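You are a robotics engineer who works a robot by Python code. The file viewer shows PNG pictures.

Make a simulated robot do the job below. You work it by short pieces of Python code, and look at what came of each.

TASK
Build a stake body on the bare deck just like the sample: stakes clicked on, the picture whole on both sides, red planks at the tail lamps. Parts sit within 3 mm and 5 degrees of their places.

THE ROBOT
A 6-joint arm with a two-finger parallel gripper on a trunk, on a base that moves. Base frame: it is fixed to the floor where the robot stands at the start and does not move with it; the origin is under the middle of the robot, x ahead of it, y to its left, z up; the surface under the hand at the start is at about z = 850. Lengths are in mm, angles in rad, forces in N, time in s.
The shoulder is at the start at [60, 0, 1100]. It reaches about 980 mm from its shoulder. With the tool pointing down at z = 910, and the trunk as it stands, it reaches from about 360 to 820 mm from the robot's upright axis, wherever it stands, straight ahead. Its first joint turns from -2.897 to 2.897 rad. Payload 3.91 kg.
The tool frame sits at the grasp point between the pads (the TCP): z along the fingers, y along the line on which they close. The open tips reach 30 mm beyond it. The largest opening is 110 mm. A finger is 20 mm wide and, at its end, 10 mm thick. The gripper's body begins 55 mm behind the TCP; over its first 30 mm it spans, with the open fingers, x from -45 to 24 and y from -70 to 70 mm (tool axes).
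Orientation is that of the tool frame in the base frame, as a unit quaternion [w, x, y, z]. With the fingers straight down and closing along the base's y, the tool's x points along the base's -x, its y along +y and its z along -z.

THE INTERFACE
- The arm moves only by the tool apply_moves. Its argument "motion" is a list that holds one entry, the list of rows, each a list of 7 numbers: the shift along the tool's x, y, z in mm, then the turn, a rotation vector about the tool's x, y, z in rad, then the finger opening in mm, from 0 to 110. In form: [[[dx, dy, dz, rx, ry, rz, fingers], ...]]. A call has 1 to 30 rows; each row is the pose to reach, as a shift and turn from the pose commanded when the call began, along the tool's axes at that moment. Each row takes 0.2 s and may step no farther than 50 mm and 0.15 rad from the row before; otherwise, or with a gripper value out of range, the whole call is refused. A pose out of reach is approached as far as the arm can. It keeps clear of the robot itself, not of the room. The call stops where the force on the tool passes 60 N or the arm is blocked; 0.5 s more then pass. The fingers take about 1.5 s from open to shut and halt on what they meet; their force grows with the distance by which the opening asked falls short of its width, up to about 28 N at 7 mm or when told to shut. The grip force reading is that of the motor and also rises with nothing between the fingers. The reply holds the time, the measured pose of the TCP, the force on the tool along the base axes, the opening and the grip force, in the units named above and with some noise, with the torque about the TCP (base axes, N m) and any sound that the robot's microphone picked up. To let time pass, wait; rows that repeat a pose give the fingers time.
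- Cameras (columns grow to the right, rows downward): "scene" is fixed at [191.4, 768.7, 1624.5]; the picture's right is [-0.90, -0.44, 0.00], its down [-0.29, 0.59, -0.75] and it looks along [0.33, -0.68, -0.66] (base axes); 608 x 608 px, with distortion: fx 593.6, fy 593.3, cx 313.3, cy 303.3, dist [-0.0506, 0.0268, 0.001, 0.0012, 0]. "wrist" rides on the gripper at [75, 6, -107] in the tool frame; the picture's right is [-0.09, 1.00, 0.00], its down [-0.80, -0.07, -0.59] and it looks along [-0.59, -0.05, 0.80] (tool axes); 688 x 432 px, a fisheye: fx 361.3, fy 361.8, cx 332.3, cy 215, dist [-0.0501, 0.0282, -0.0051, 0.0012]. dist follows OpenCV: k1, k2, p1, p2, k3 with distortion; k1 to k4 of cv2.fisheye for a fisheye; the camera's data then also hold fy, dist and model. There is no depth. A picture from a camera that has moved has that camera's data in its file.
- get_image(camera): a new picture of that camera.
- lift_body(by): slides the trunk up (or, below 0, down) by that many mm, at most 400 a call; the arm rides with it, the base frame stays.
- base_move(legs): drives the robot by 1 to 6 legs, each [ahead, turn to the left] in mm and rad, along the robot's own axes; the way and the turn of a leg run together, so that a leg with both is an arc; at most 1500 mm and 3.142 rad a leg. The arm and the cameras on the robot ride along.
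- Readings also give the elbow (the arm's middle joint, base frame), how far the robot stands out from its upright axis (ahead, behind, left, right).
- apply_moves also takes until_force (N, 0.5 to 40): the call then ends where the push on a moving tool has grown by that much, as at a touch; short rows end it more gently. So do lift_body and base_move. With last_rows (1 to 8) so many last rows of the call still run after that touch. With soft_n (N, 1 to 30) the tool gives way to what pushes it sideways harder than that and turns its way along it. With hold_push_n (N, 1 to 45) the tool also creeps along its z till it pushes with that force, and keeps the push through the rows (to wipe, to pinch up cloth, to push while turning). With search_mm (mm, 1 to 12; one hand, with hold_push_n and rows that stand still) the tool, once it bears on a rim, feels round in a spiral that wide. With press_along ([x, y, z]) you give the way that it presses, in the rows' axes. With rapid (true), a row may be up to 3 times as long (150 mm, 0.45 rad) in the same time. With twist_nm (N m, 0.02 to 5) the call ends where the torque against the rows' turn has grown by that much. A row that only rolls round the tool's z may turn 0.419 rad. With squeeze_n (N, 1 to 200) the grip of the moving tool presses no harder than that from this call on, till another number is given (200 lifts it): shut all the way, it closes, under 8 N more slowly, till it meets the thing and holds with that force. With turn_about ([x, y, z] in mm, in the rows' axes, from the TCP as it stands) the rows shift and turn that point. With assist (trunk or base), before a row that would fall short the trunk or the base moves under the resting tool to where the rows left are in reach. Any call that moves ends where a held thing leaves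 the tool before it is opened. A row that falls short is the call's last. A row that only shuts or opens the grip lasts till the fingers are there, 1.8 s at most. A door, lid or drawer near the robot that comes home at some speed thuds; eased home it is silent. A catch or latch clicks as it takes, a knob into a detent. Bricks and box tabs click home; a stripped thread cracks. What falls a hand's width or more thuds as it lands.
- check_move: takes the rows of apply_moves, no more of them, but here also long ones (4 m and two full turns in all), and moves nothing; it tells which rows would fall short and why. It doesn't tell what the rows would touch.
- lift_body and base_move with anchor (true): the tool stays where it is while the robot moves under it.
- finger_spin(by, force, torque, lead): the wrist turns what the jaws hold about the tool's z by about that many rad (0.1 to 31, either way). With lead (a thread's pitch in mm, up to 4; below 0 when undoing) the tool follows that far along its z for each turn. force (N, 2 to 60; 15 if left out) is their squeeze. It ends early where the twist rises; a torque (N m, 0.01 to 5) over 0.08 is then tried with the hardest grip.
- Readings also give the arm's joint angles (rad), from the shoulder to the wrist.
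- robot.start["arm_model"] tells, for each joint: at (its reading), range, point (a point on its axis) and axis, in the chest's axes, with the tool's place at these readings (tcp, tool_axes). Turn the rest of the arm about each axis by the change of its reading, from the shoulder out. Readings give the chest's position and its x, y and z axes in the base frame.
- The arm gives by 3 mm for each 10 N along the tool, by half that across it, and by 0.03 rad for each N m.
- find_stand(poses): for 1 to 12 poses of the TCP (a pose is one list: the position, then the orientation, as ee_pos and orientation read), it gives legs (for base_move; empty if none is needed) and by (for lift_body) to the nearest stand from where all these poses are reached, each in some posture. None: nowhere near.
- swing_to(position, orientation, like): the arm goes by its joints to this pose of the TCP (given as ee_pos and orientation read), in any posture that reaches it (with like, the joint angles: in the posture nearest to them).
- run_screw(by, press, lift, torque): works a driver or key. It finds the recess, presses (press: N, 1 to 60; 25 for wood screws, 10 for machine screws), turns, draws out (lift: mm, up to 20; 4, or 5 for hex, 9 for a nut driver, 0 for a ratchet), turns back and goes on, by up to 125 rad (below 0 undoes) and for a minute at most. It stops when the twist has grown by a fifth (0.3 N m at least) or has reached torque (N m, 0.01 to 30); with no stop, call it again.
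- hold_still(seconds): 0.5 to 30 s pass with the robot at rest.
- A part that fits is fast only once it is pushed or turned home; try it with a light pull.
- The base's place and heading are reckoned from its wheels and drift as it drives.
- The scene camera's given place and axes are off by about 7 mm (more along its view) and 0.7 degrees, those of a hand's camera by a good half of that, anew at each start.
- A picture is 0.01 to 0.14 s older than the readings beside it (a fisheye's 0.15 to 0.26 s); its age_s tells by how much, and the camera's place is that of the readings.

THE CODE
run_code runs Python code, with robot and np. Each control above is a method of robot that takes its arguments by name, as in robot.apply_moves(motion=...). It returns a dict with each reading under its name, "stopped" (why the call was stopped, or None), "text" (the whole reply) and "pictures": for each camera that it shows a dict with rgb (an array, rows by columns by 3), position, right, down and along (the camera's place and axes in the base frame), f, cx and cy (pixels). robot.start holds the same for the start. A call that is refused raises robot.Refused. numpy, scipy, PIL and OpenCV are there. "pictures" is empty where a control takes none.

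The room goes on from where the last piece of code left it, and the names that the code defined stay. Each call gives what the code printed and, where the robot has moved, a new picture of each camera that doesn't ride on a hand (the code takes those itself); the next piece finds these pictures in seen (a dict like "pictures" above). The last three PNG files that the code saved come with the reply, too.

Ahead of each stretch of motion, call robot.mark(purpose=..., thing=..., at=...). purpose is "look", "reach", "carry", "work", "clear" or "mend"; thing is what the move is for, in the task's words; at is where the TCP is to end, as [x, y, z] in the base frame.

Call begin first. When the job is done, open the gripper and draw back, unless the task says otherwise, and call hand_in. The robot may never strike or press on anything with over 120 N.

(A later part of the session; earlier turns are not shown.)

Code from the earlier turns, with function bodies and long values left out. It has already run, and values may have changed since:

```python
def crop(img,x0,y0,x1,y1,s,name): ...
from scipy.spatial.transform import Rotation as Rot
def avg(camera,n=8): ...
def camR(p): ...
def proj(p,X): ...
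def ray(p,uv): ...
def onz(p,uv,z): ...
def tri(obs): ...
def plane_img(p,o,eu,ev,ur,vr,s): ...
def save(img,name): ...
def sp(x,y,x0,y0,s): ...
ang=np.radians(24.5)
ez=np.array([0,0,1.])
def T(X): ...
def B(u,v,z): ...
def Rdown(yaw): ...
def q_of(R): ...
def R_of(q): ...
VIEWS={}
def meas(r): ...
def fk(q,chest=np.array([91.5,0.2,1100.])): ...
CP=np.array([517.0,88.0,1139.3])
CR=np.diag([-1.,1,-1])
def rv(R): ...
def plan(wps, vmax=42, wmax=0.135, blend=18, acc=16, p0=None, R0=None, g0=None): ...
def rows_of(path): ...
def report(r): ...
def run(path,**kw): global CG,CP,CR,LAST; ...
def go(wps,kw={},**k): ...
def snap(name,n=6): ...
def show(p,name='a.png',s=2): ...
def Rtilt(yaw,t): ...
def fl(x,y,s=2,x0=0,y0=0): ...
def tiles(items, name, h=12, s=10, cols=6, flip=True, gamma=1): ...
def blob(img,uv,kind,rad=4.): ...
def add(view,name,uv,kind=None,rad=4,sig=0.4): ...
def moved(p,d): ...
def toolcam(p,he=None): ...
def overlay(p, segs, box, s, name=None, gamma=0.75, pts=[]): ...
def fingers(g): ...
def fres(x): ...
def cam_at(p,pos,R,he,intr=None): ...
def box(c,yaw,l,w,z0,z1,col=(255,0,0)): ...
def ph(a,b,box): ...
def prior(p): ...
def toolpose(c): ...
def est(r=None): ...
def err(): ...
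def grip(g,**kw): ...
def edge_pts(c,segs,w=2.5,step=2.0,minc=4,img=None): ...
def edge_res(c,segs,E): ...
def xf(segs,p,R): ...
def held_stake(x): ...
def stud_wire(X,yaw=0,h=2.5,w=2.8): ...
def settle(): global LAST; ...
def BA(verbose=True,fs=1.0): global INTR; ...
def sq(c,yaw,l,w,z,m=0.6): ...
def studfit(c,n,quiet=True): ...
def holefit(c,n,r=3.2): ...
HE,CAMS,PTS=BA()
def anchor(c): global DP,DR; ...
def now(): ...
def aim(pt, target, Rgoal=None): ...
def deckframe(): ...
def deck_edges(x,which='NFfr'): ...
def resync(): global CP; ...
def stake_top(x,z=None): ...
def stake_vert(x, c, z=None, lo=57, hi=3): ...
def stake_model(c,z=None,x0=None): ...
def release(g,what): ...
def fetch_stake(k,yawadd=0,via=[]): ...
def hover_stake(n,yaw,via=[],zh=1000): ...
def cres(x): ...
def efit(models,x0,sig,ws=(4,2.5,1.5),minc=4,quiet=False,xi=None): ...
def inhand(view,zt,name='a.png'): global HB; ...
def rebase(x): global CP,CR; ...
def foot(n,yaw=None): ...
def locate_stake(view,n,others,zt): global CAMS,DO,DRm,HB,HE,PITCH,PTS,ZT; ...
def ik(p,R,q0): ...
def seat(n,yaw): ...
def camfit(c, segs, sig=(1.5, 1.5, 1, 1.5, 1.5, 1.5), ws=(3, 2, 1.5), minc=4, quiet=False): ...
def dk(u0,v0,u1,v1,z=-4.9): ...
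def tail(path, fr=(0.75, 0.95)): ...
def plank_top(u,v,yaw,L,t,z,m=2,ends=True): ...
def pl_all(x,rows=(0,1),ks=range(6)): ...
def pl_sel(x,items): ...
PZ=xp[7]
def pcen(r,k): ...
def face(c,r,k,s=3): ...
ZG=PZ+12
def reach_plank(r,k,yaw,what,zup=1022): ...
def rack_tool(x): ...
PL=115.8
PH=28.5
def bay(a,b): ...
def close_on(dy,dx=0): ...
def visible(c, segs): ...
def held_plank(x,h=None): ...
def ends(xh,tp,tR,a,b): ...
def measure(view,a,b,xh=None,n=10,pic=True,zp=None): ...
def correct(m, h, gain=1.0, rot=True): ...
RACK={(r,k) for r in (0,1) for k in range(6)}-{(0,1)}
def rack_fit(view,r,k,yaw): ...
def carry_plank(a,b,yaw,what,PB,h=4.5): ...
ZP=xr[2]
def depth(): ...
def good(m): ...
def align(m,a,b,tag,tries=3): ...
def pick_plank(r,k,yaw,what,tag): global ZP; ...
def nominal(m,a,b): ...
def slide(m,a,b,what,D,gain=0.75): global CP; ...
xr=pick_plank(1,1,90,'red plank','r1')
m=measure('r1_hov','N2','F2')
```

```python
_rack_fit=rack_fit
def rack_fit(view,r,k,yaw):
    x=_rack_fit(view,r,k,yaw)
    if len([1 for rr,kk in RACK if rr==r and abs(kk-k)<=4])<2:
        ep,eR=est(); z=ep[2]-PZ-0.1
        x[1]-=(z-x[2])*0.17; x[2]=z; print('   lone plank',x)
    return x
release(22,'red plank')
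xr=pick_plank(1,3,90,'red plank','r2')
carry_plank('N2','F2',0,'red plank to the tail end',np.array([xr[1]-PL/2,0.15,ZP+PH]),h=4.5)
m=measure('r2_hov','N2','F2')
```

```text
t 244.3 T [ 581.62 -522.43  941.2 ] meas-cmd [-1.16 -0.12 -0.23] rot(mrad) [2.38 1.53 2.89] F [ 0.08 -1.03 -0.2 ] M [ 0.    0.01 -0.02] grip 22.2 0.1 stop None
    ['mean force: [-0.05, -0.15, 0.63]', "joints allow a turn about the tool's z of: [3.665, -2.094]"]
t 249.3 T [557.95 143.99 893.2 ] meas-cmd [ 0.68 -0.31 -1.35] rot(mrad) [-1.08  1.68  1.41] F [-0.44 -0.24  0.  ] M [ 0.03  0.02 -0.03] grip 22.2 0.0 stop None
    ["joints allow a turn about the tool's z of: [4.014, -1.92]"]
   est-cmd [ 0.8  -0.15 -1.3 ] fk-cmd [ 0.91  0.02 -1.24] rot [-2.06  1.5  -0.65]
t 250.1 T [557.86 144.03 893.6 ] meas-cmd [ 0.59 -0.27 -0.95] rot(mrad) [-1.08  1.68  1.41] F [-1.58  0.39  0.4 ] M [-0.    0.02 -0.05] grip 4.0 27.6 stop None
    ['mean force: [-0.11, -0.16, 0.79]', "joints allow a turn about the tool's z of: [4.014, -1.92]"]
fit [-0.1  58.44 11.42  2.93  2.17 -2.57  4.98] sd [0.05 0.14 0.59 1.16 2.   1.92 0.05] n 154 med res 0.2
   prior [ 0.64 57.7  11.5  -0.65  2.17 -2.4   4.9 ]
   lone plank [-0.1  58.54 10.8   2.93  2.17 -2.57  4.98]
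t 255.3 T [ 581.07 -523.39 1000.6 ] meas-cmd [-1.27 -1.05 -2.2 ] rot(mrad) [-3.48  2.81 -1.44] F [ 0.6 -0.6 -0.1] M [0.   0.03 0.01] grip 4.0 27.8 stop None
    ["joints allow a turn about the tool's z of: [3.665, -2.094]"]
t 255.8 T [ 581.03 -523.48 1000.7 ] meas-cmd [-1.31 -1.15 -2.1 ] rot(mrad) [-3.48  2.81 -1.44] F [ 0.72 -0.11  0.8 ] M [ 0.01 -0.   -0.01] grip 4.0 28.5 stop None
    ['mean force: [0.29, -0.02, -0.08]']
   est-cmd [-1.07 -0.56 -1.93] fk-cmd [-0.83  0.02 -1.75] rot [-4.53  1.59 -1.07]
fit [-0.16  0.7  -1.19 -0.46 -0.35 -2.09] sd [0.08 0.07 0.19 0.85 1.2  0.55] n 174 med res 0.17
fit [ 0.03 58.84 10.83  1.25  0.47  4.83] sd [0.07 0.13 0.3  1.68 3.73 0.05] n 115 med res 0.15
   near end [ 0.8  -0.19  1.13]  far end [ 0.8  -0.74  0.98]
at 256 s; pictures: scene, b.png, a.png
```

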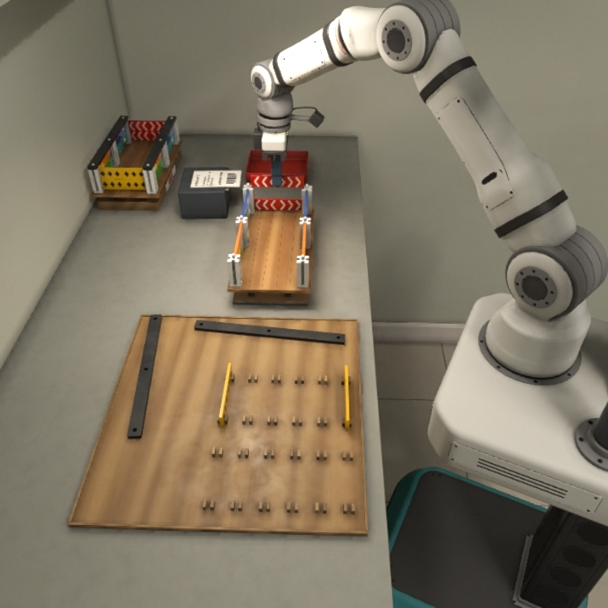

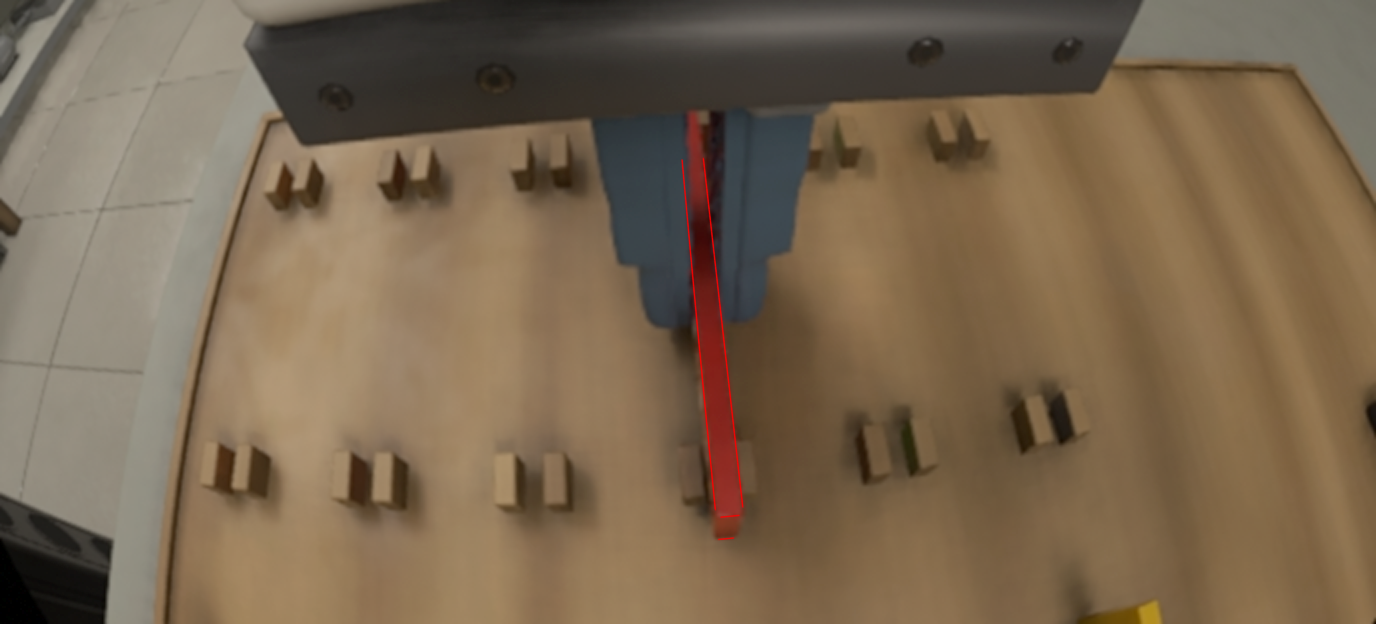

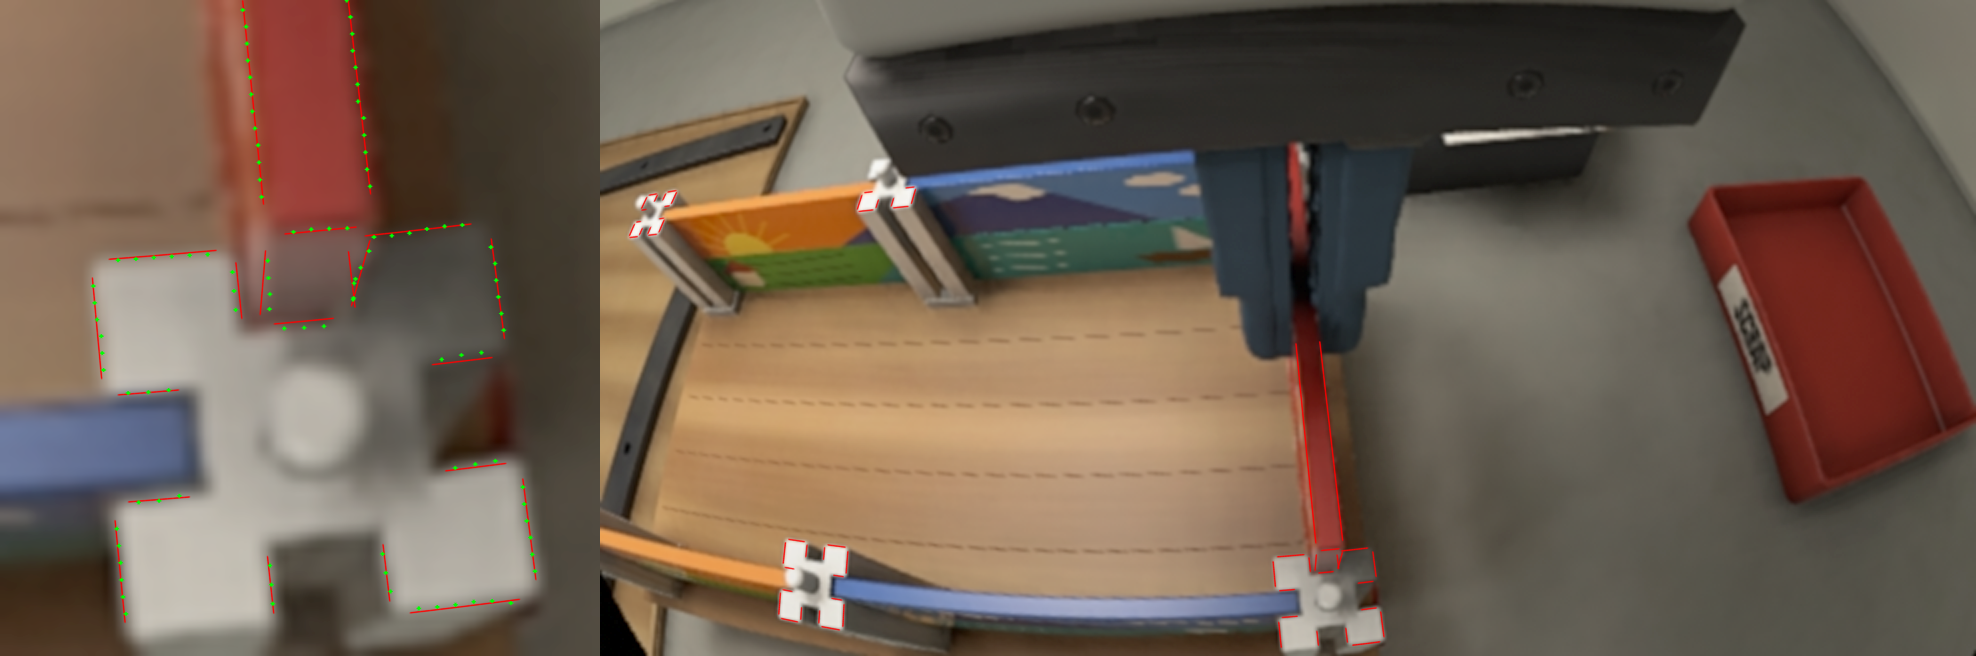

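```python
m['df'][1]+=0.15
d=slide(m,'N2','F2','red plank',28.5,gain=0.8)
```

```text
t 259.2 T [ 582.34 -522.54  969.6 ] meas-cmd [-0.29 -0.23  4.35] rot(mrad) [-3.48  2.81 -1.44] F [ 0.2  -0.53  1.5 ] M [ 0.01  0.02 -0.02] grip 4.0 27.8 stop stopped in row 14: the force on the tool changed by as much as was asked; the commanded pose now lies on the row's line, as far along as the tool got
    ["joints allow a turn about the tool's z of: [3.665, -2.094]", "stopped in row 14: the force on the tool changed by as much as was asked; the commanded pose now lies on the row's line, as far along as the tool got"]
   depth -29.06077677286555
at 259 s; pictures: scene
```

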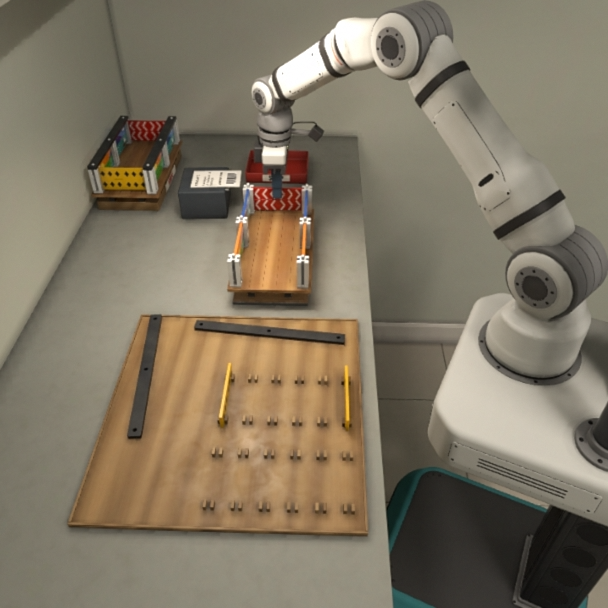

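```python
snap('r2_in')
release(22,'red plank')
xr=pick_plank(0,5,90,'yellow plank','y1')
carry_plank('N0','F0',0,'yellow plank to the front end',np.array([xr[1]-PL/2,0.15,ZP+PH]),h=5)
m=measure('y1_hov','N0','F0')
```

```text
t 260.0 T [ 582.48 -522.71  969.2 ] meas-cmd [-0.15 -0.41 -0.04] rot(mrad) [-5.43  3.24 -1.44] F [-0.39  0.84 -0.1 ] M [-0.01  0.   -0.02] grip 21.9 0.0 stop None
    ['mean force: [-0.01, 0.01, 0.5]', "joints allow a turn about the tool's z of: [3.665, -2.094]"]
t 264.3 T [637.59  -8.25 896.3 ] meas-cmd [ 0.21 -0.43  1.75] rot(mrad) [-2.16  3.37 -3.03] F [-0.26 -0.1   0.  ] M [-0.02 -0.02  0.  ] grip 21.9 0.0 stop None
    ["joints allow a turn about the tool's z of: [4.363, -1.571]"]
   est-cmd [-0.39  0.1   1.36] fk-cmd [-0.99  0.62  0.97] rot [-1.88  1.69 -4.08]
t 265.0 T [637.81  -8.24 895.8 ] meas-cmd [ 0.44 -0.42  1.25] rot(mrad) [-2.16  3.37 -3.03] F [ 0.39  0.37 -0.7 ] M [-0.   -0.01  0.  ] grip 3.8 27.9 stop None
    ['mean force: [-0.11, 0.29, 0.08]', "joints allow a turn about the tool's z of: [4.363, -1.571]"]
fit [ 0.01 59.23 13.12  0.65  3.18 -2.07  4.98] sd [0.05 0.14 0.59 1.14 2.   1.93 0.05] n 158 med res 0.19
   prior [-0.55 58.2  13.21 -3.33  3.17 -2.05  4.9 ]
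   lone plank [ 0.01 59.33 12.51  0.65  3.18 -2.07  4.98]
t 268.9 T [ 582.65 -263.11 1006.1 ] meas-cmd [-1.32 -0.55  1.09] rot(mrad) [-4.76 -3.05  2.89] F [ 0.6 -0.6  0. ] M [0.   0.01 0.03] grip 3.8 27.9 stop None
    ["joints allow a turn about the tool's z of: [3.316, -2.443]"]
t 269.4 T [ 582.74 -263.15 1006.2 ] meas-cmd [-1.23 -0.59  1.19] rot(mrad) [-4.76 -3.05  2.89] F [-0.3  -0.41  0.  ] M [0.   0.03 0.03] grip 3.8 27.7 stop None
    ['mean force: [0.23, 0.3, -0.08]']
   est-cmd [-1.06  0.19  1.52] fk-cmd [-0.88  0.97  1.85] rot [-4.07 -3.33  0.43]
fit [-0.26  0.54 -0.86 -0.18  0.71 -1.35] sd [0.1  0.08 0.23 1.24 0.98 0.68] n 149 med res 0.21
fit [-0.   58.95 12.47  3.17 -0.35  5.03] sd [0.09 0.14 0.3  2.08 3.78 0.07] n 93 med res 0.49
   near end [0.13 0.77 5.6 ]  far end [0.13 0.33 5.92]
at 269 s; pictures: scene, b.png, a.png
```

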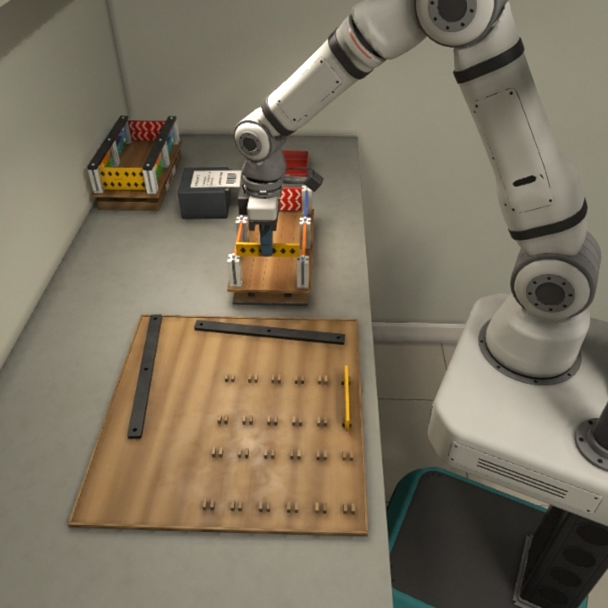

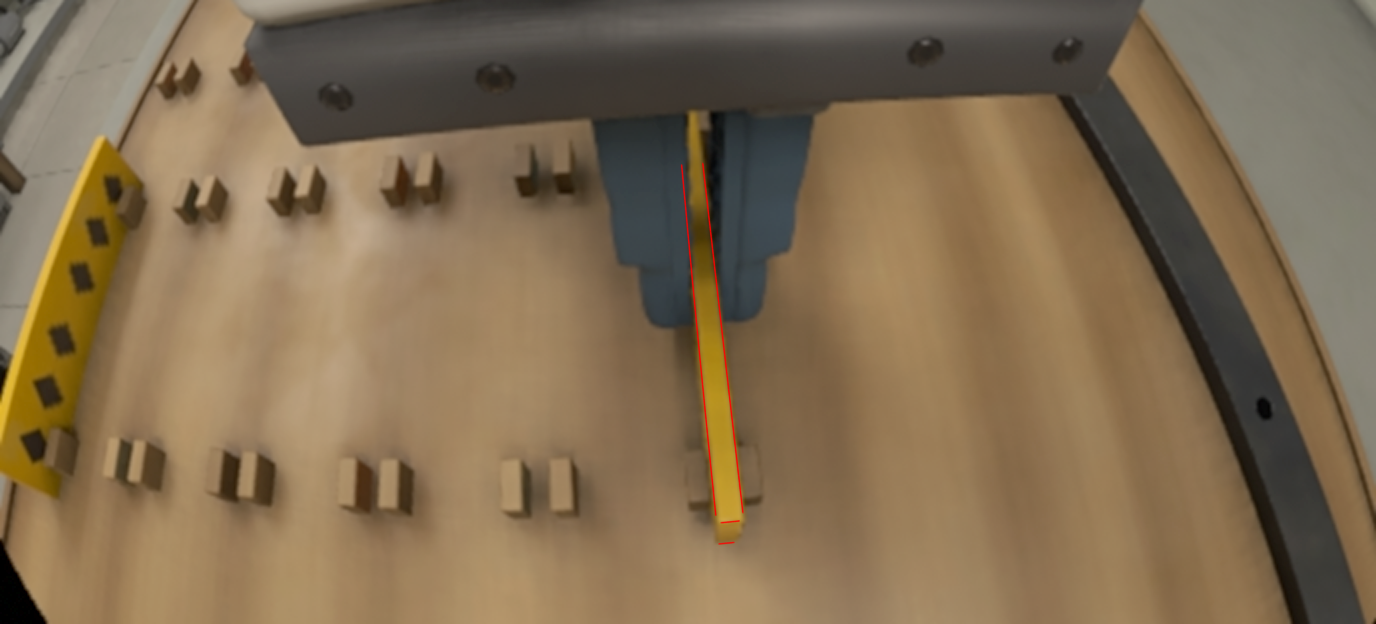

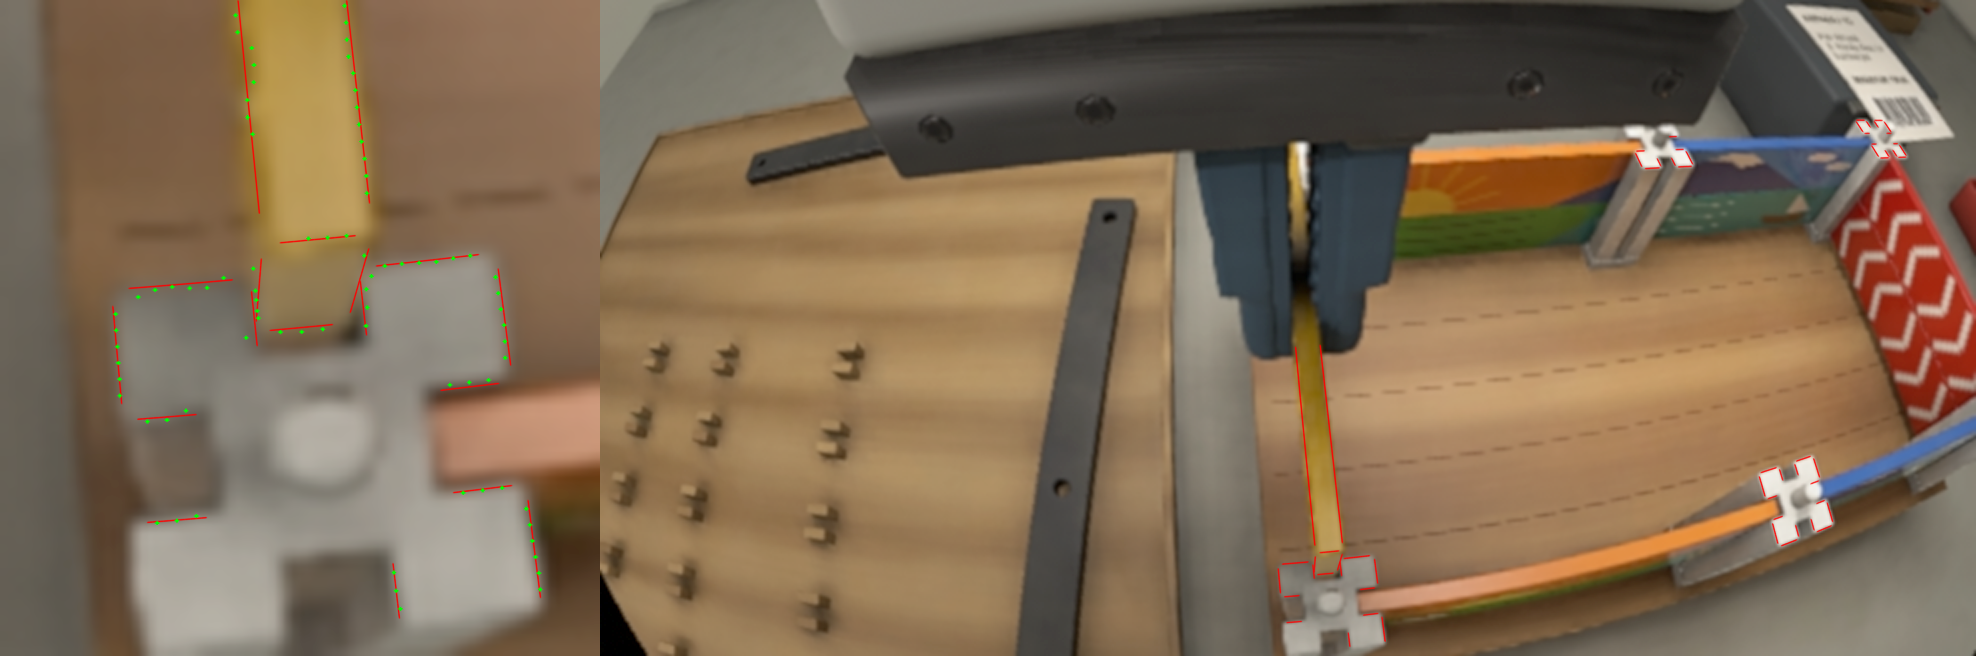

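```python
m['dn'][1]-=0.1; m['df'][1]+=0.25
d=slide(m,'N0','F0','yellow plank',56.5,gain=0.8)
```

```text
t 271.1 T [ 585.01 -262.76  998.2 ] meas-cmd [ 1.42 -0.23 63.45] rot(mrad) [-4.76 -3.05  2.89] F [-0.01  0.22  0.1 ] M [0.01 0.02 0.01] grip 3.8 28.1 stop stopped in row 6: the force on the tool changed by as much as was asked; the commanded pose now lies on the row's line, as far along as the tool got
    ["joints allow a turn about the tool's z of: [3.316, -2.443]", "stopped in row 6: the force on the tool changed by as much as was asked; the commanded pose now lies on the row's line, as far along as the tool got"]
   depth -2.0471131933878723
at 271 s; pictures: scene
```

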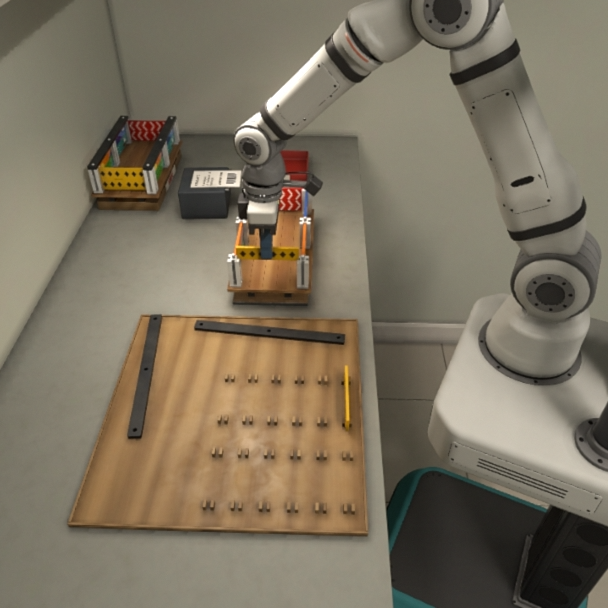

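```python
m2=measure('y1_mid','N0','F0',m['xh']); print(m2['x2'])
a=VIEWS['y1_hov']; b=VIEWS['y1_mid']
save(np.hstack([overlay(x,[],(325,330,400,432),8,None,0.8) for x in (a,b)]),'b.png')
s_=avg('scene',8); crop(s_['rgb'],220,215,320,295,10,'c.png')
```

```text
fit [-0.69  0.41 -0.73 -0.44  0.33 -2.34] sd [0.09 0.08 0.23 1.24 0.94 0.64] n 144 med res 0.21
fit [ 0.04 58.87 12.47  1.86  0.13  4.96] sd [0.1  0.13 0.3  2.12 3.62 0.07] n 89 med res 0.44
   near end [-0.61  0.46 -2.58]  far end [-0.61  0.16 -2.4 ]
[ 0.04 58.87 12.47  1.86  0.13  4.96]
at 271 s; pictures: a.png, b.png, c.png
```

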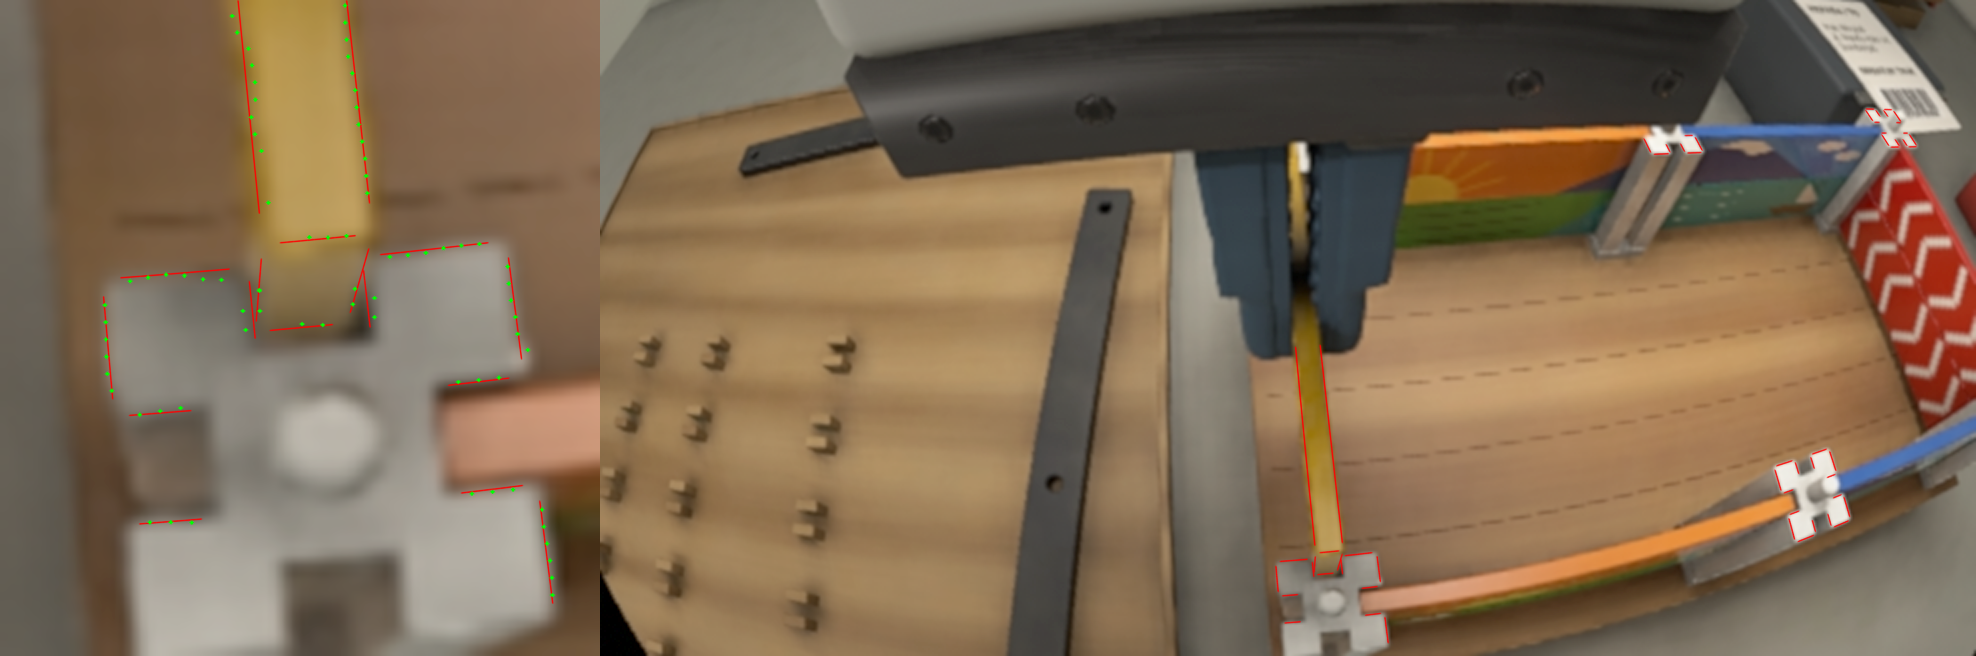

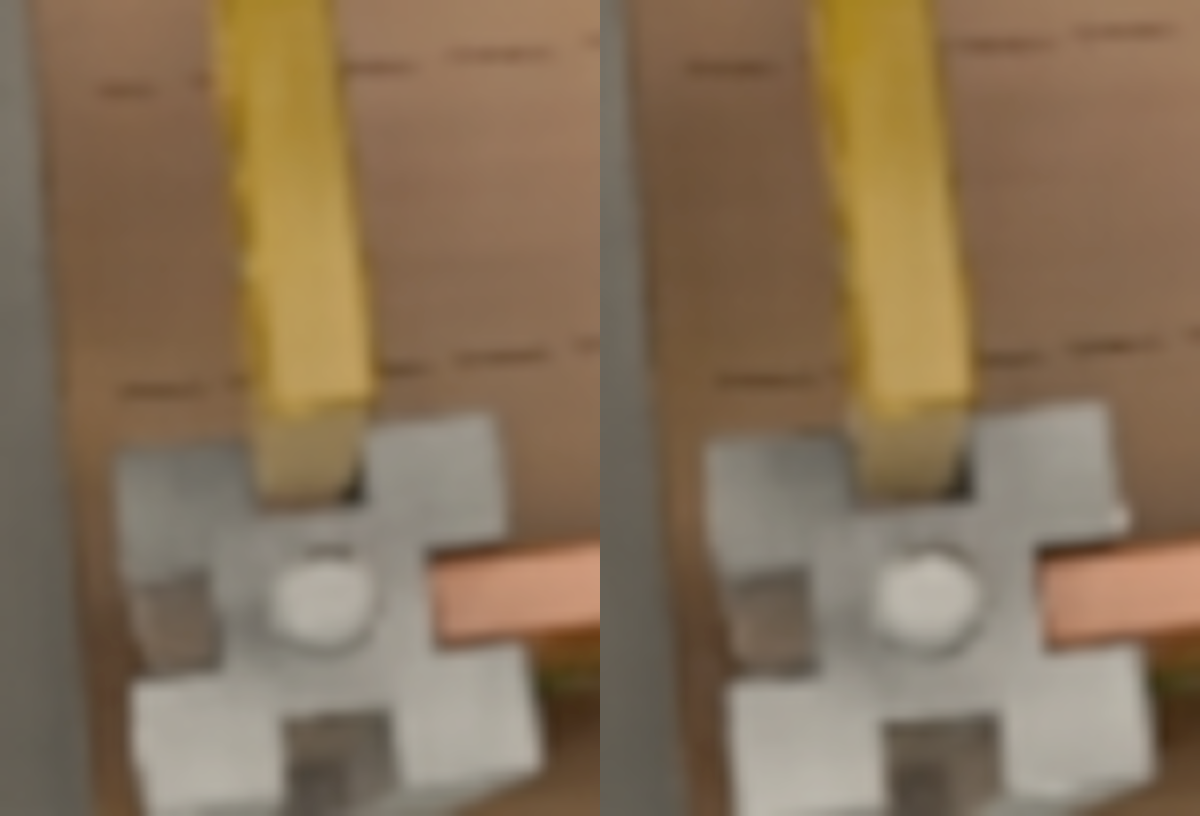

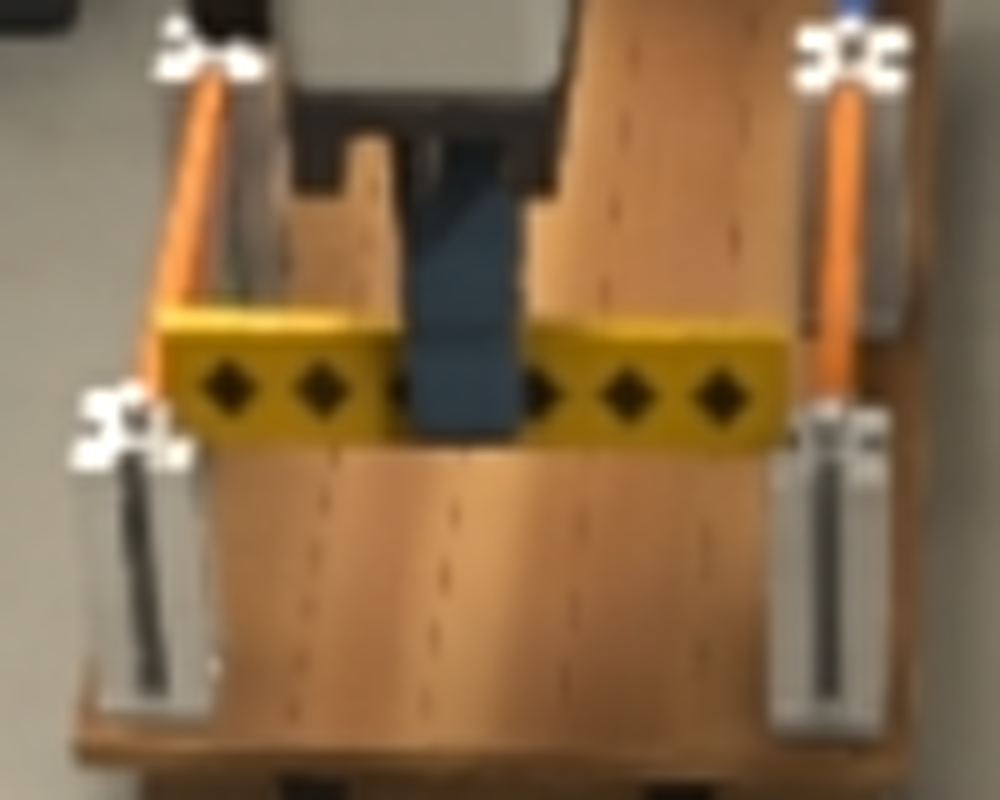

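```python
def finish(m,a,b,D,gain=0.6):
    Z0,R=correct(m,m['dn'][2],gain=gain,rot=False); N=nominal(m,a,b); N[2]=Z0[2]; e=D+m['dn'][2]
    ds=[0.8,2.5,5.5]
    while ds[-1]+5<e-4: ds.append(ds[-1]+5)
    ds+=[e-3,e-1,e+0.5,e+2,e+3.5,e+5,e+6.5,e+8]
    path=[(Z0+(N-Z0)*np.clip((d-3)/10,0,1)-ez*d,R,0) for d in ds]
    r=run(path,until_force=4.5)
    if r['stopped']:
        global CP
        z=est()[0][2]; zs=[p[0][2] for p in path]
        i=int(np.argmin(np.abs(np.array(zs)-z))); CP=np.array([path[i][0][0],path[i][0][1],z])
    print('   depth',depth()); return depth()
d=finish(m2,'N0','F0',56.5)
```

```text
t 275.0 T [ 583.55 -262.09  943.9 ] meas-cmd [-0.04  0.44  7.95] rot(mrad) [-4.34 -1.1   2.89] F [ 0.56 -0.7   1.4 ] M [-0.    0.11 -0.02] grip 3.8 27.8 stop stopped in row 17: the force on the tool changed by as much as was asked; the commanded pose now lies on the row's line, as far along as the tool got
    ["joints allow a turn about the tool's z of: [3.316, -2.443]", "stopped in row 17: the force on the tool changed by as much as was asked; the commanded pose now lies on the row's line, as far along as the tool got"]
   depth -56.375372811256625
at 275 s; pictures: scene
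```

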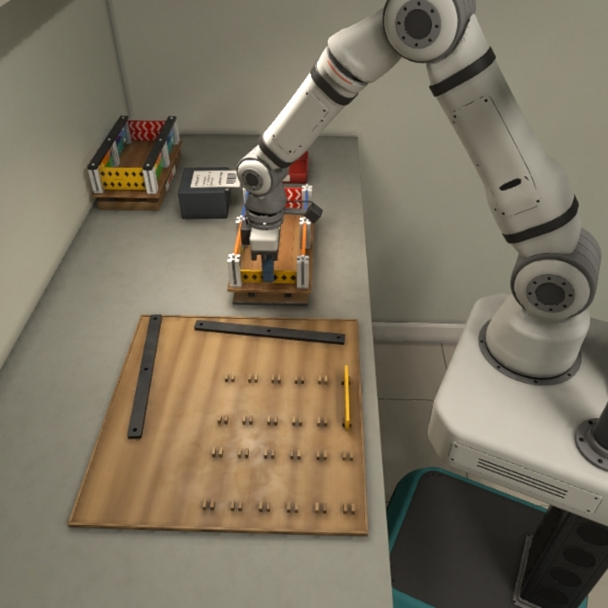

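```python
u,v=pcen(0,0); Rg=Rdown(np.radians(90))
t=robot.check_move(motion=[rows_of([(CP+ez*78,CR,22),(B(u,v,ZG+62),Rg,22),(B(u,v,ZG),Rg,22)])])['text']; print(t)
if 'every row is in reach' in t:
    release(22,'yellow plank')
    xr=pick_plank(0,0,90,'yellow plank','y2')
    carry_plank('N0','F0',0,'yellow plank to the front end',np.array([xr[1]-PL/2,0.15,ZP+PH]),h=4.5)
    m=measure('y2_hov','N0','F0')
```

```text
every row is in reach
t 275.7 T [ 583.74 -262.18  943.5 ] meas-cmd [ 0.15  0.35 -0.13] rot(mrad) [-4.34 -1.1   2.89] F [-0.63  0.07  0.1 ] M [-0.01  0.02 -0.05] grip 21.7 0.1 stop None
    ['mean force: [0.12, -0.36, 0.43]', "joints allow a turn about the tool's z of: [3.316, -2.443]"]
t 279.9 T [435.8   -6.84 894.9 ] meas-cmd [-1.31  0.22  0.35] rot(mrad) [ 2.28  3.84 -0.27] F [1.12 0.04 0.6 ] M [-0.03  0.    0.  ] grip 21.7 0.2 stop None
    ["joints allow a turn about the tool's z of: [4.363, -1.571]"]
   est-cmd [-0.91  0.49 -0.  ] fk-cmd [-0.5   0.77 -0.35] rot [1.88 2.21 0.12]
t 280.7 T [435.81  -7.06 894.6 ] meas-cmd [-1.3  -0.01  0.05] rot(mrad) [ 3.37  2.16 -1.35] F [-0.26 -0.1  -0.4 ] M [-0.02  0.02  0.01] grip 3.8 28.2 stop None
    ['mean force: [-0.13, 0.0, 0.28]', "joints allow a turn about the tool's z of: [4.363, -1.571]"]
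fit [-0.13 58.77 12.16  3.86  1.86  2.35  5.01] sd [0.05 0.14 0.59 1.25 2.   1.92 0.05] n 153 med res 0.22
   prior [-0.93 58.35 12.3  -0.12  1.84  2.44  4.9 ]
   lone plank [-0.13 58.86 11.6   3.86  1.86  2.35  5.01]
t 284.8 T [ 582.83 -261.99 1001.  ] meas-cmd [-0.67  0.58 -2.6 ] rot(mrad) [ 1.28  5.86 -1.44] F [ 0.01 -0.22  0.2 ] M [0.01 0.02 0.01] grip 3.8 27.5 stop None
    ["joints allow a turn about the tool's z of: [3.316, -2.443]"]
t 285.3 T [ 582.74 -261.94 1001.2 ] meas-cmd [-0.76  0.62 -2.4 ] rot(mrad) [1.28 5.86 0.94] F [-0.81  0.15  0.5 ] M [-0.01 -0.03  0.  ] grip 3.8 28.1 stop None
    ['mean force: [-0.13, 0.26, -0.23]']
   est-cmd [-0.82  0.6  -2.21] fk-cmd [-0.88  0.58 -2.02] rot [ 1.95  5.1  -0.17]
fit [ 0.02  0.35 -0.47  0.64 -0.42 -0.6 ] sd [0.1  0.07 0.22 1.24 0.95 0.65] n 161 med res 0.2
fit [-0.14 58.38 11.63  2.2  -0.88  4.86] sd [0.08 0.13 0.3  2.01 3.72 0.06] n 101 med res 0.37
   near end [-0.1   0.91  2.03]  far end [-0.1   0.55  1.55]
at 285 s; pictures: scene, b.png, a.png
```

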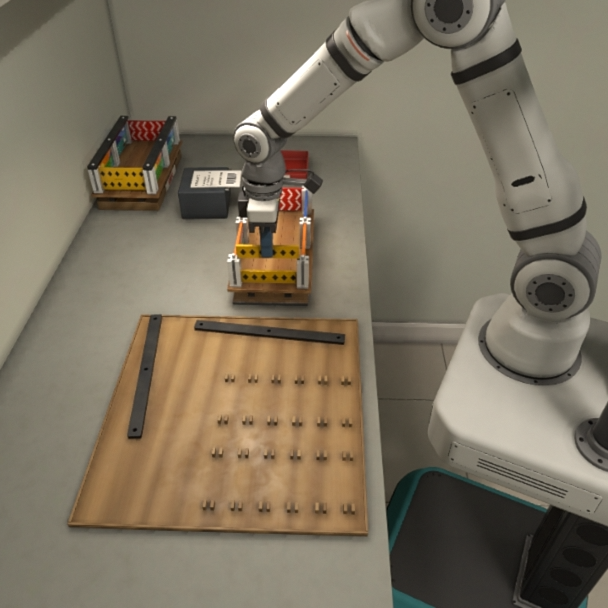

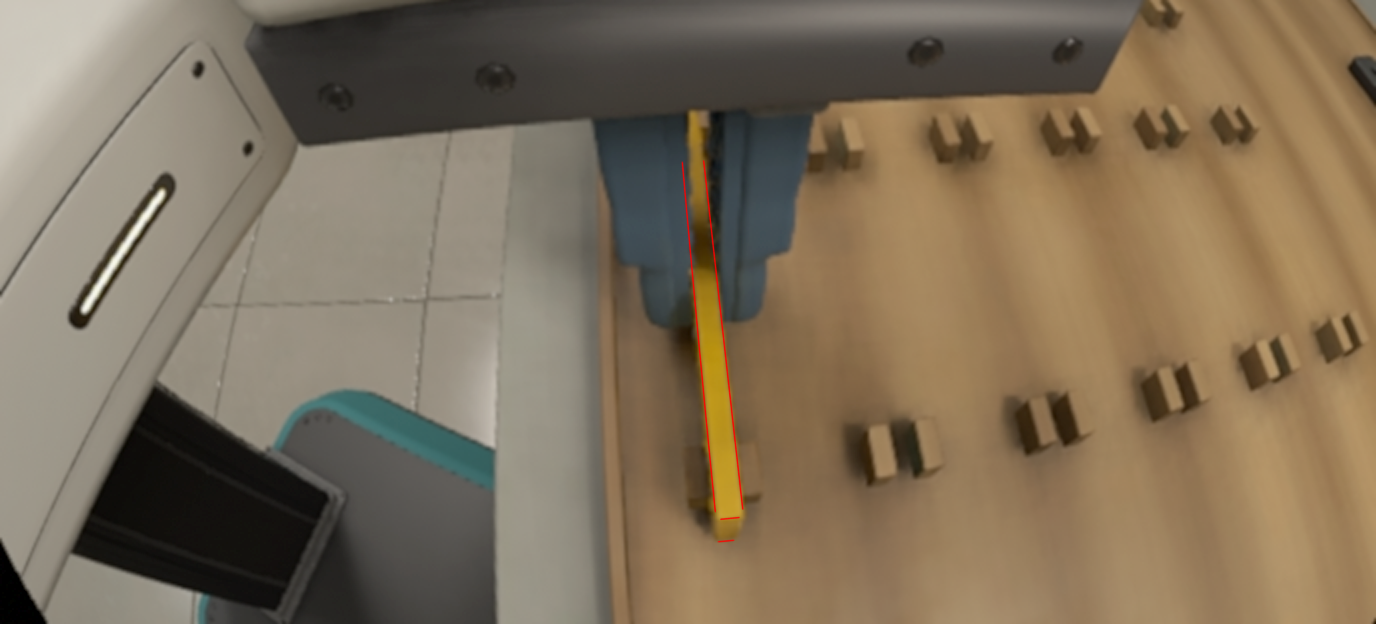

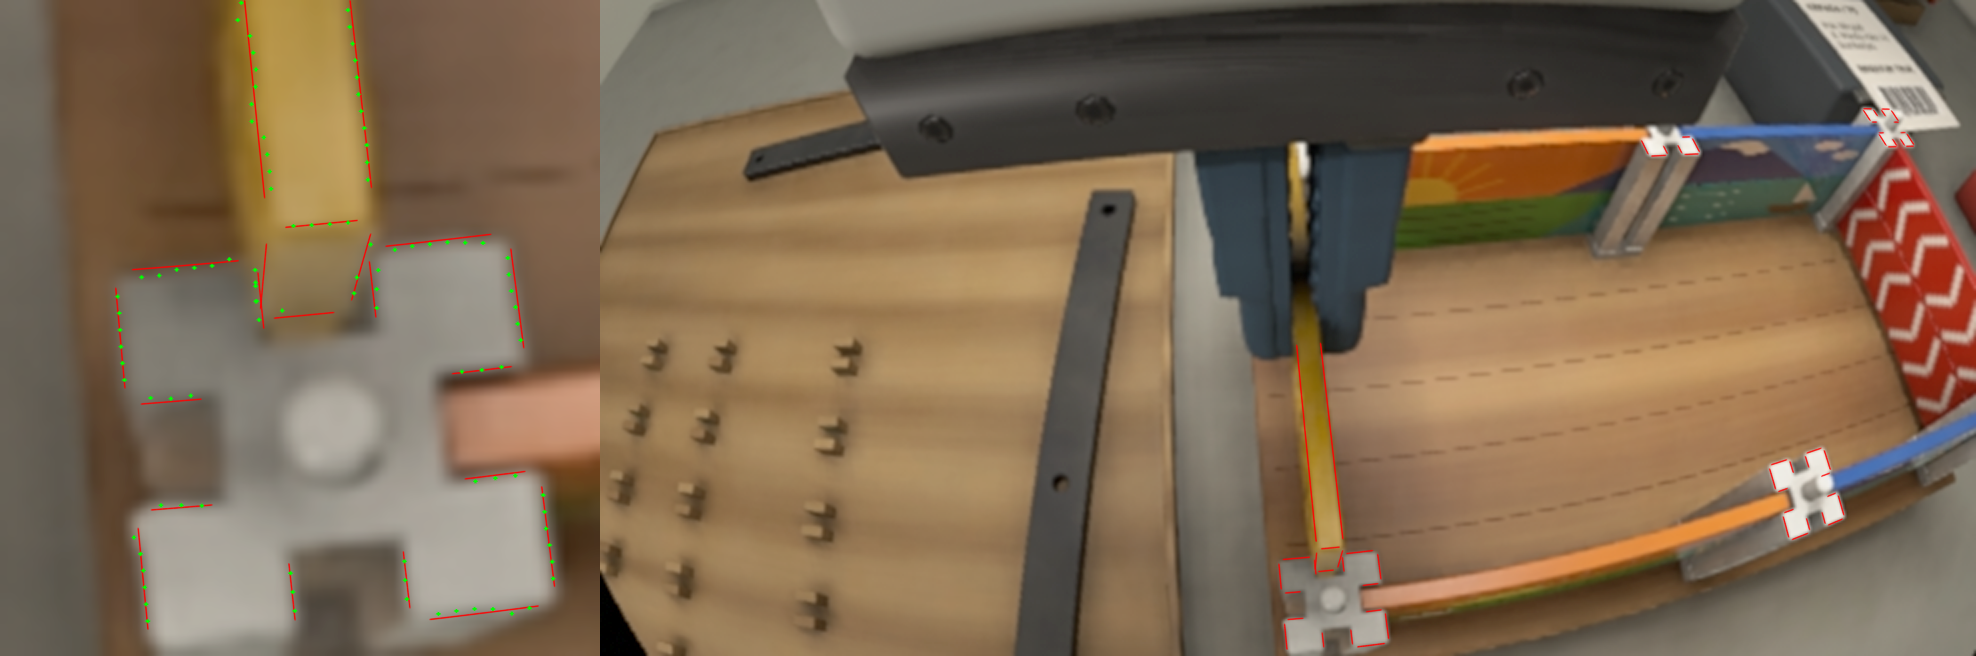

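```python
m['df'][1]+=0.3
d=slide(m,'N0','F0','yellow plank',28.5,gain=0.85)
snap('y2_in')
def rail_edges(x,c=None):
    u,v,yw,L,w,z,t=x; Rk=Rot.from_rotvec([0,0,ang+np.radians(yw)]).as_matrix(); o=B(u,v,z)
    xs=np.linspace(-L/2+4,L/2-4,9); s=[]
    for sy in (1,-1): s+=[((xs[i],sy*w/2,0),(xs[i+1],sy*w/2,0)) for i in range(8)]
    s+=[((sx*L/2,-w/2+3,0),(sx*L/2,w/2-3,0)) for sx in(1,-1)]
    return xf(s,o,Rk)
for a in 'AB':
    h=[T(PTS['h%s%d'%(a,i)]) for i in range(3)]; print(a,h,np.degrees(np.arctan2(*(h[0]-h[2])[1::-1])))
xa,E=efit([(CAMS['A_grip'],rail_edges),(CAMS['A_pre'],rail_edges)],[577.9,-168.6,-6.15,282,22,863,8],[1,1,.3,5,3,.5,1])
overlay(CAMS['A_grip'],rail_edges(xa),(140,330,688,432),3,'a.png',0.8)
overlay(CAMS['A_pre'],[],(540,140,688,420),4,'b.png',0.6)
c=CAMS['deck1']; overlay(c,[],(60,220,160,432),5,'c.png',0.6)
```

```text
t 288.9 T [ 582.55 -262.85  969.5 ] meas-cmd [-0.47 -0.32  4.19] rot(mrad) [ 1.53 -2.38  0.51] F [-0.12  0.71  1.  ] M [ 0.01 -0.05  0.03] grip 3.8 27.1 stop stopped in row 15: the force on the tool changed by as much as was asked; the commanded pose now lies on the row's line, as far along as the tool got
    ["joints allow a turn about the tool's z of: [3.316, -2.443]", "stopped in row 15: the force on the tool changed by as much as was asked; the commanded pose now lies on the row's line, as far along as the tool got"]
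   depth -29.419348023931548
A [array([ 707.13, -182.36,  862.51]), array([ 578.01, -168.48,  862.52]), array([ 448.88, -154.57,  862.39])] -6.1412886161837505
B [array([ 797.46, -195.32,  862.6 ]), array([785.35, -66.01, 862.56]), array([773.06,  63.33, 862.55])] -84.60949257456974
fit [ 577.87 -168.7    -6.15  283.47   22.62  862.56    8.  ] sd [0.1  0.04 0.01 0.51 0.05 0.33 1.  ] n 840 med res 0.16
at 289 s; pictures: scene, a.png, b.png, c.png
```

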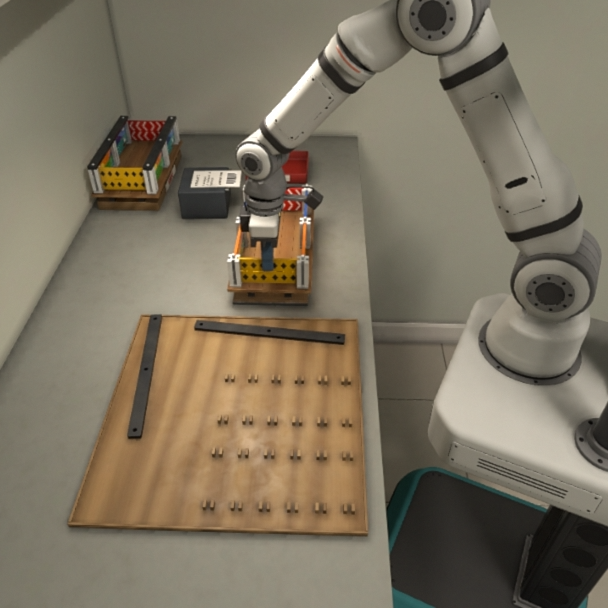

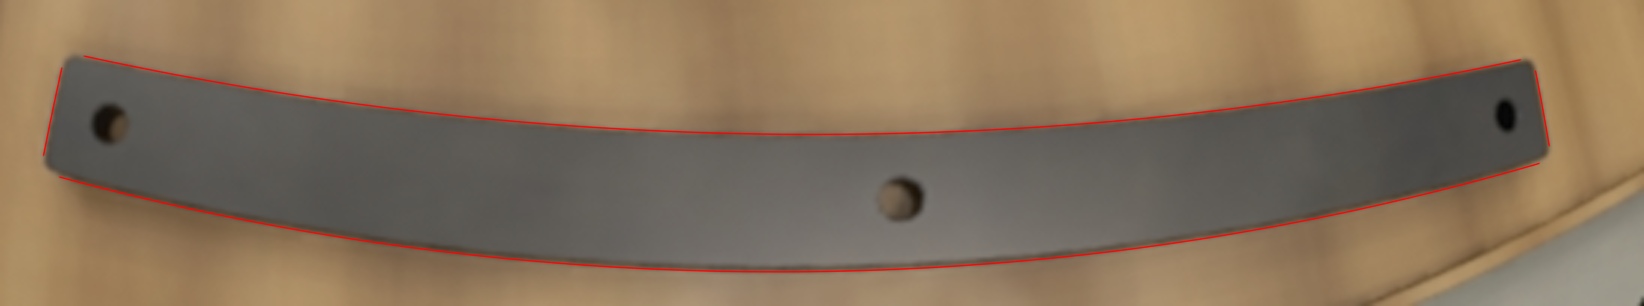

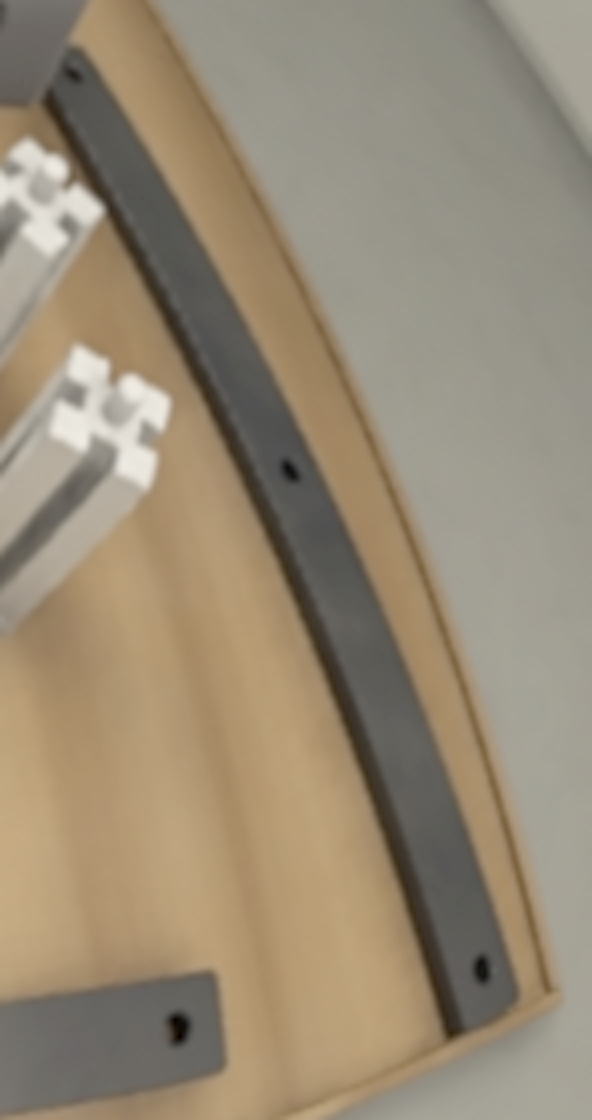

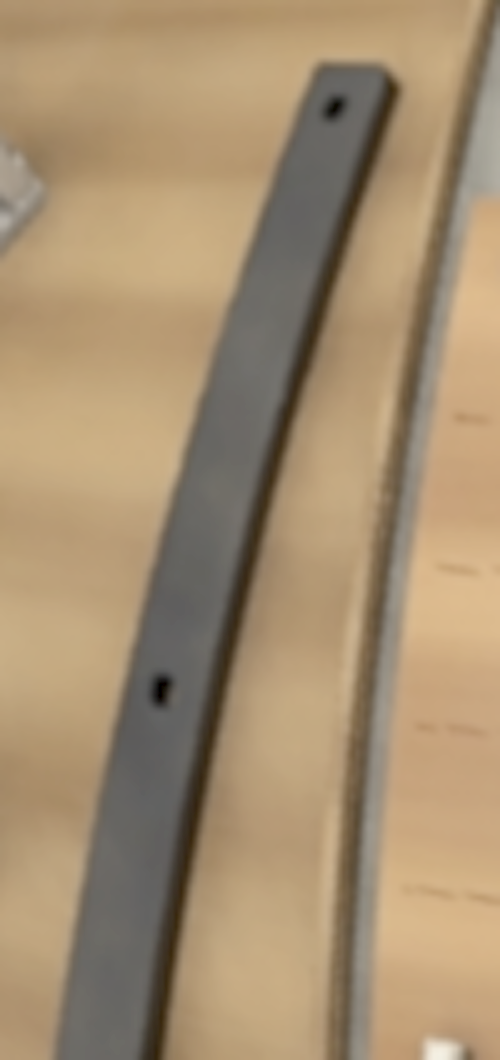

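```python
RZ=862.5; RT=8.
def reach_rail(a,yaw,via):
    Rg=Rdown(np.radians(yaw)); h=PTS['h%s1'%a]; G=np.array([h[0],h[1],889.5])-Rg[:,0]*2
    robot.mark(purpose='reach',thing='top rail',at=(G-ez*3).tolist())
    wps=[(v,R,38) for v,R in via]+[(G+ez*85,Rg,38),(G+ez*12,Rg,38)]
    run(plan(wps,blend=16)+[(G+ez*k,Rg,38) for k in (5,1.5,0.3,0)]); err()
    ep,eR=est(); print('   hole in tool',eR.T@(h-ep),'tips over board',ep[2]-30-(RZ-RT))
release(38,'yellow plank')
reach_rail('A',-6.15,[(np.array([CP[0],CP[1],1012.]),CR)])
p=snap('A_railpre',8); show(p)
```

```text
t 289.8 T [ 582.73 -262.93  969.3 ] meas-cmd [-0.29 -0.4  -0.38] rot(mrad) [ 1.53 -2.38  0.51] F [ 0.03  0.31 -0.3 ] M [-0.    0.02  0.  ] grip 37.8 0.0 stop None
    ['mean force: [-0.02, 0.0, 0.43]', "joints allow a turn about the tool's z of: [3.316, -2.443]"]
t 292.3 T [ 579.35 -169.08  889.1 ] meas-cmd [-0.65 -0.38 -0.4 ] rot(mrad) [-2.98 -3.33  7.07] F [0.51 0.87 0.8 ] M [-0.03  0.   -0.01] grip 37.8 0.1 stop None
    ["joints allow a turn about the tool's z of: [3.142, -2.793]"]
   est-cmd [-0.74 -0.42 -0.39] fk-cmd [-0.84 -0.47 -0.39] rot [-2.02 -1.83  2.78]
   hole in tool [ 1.36  0.55 26.58] tips over board 4.606174995811898
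at 292 s; pictures: scene, a.png
```

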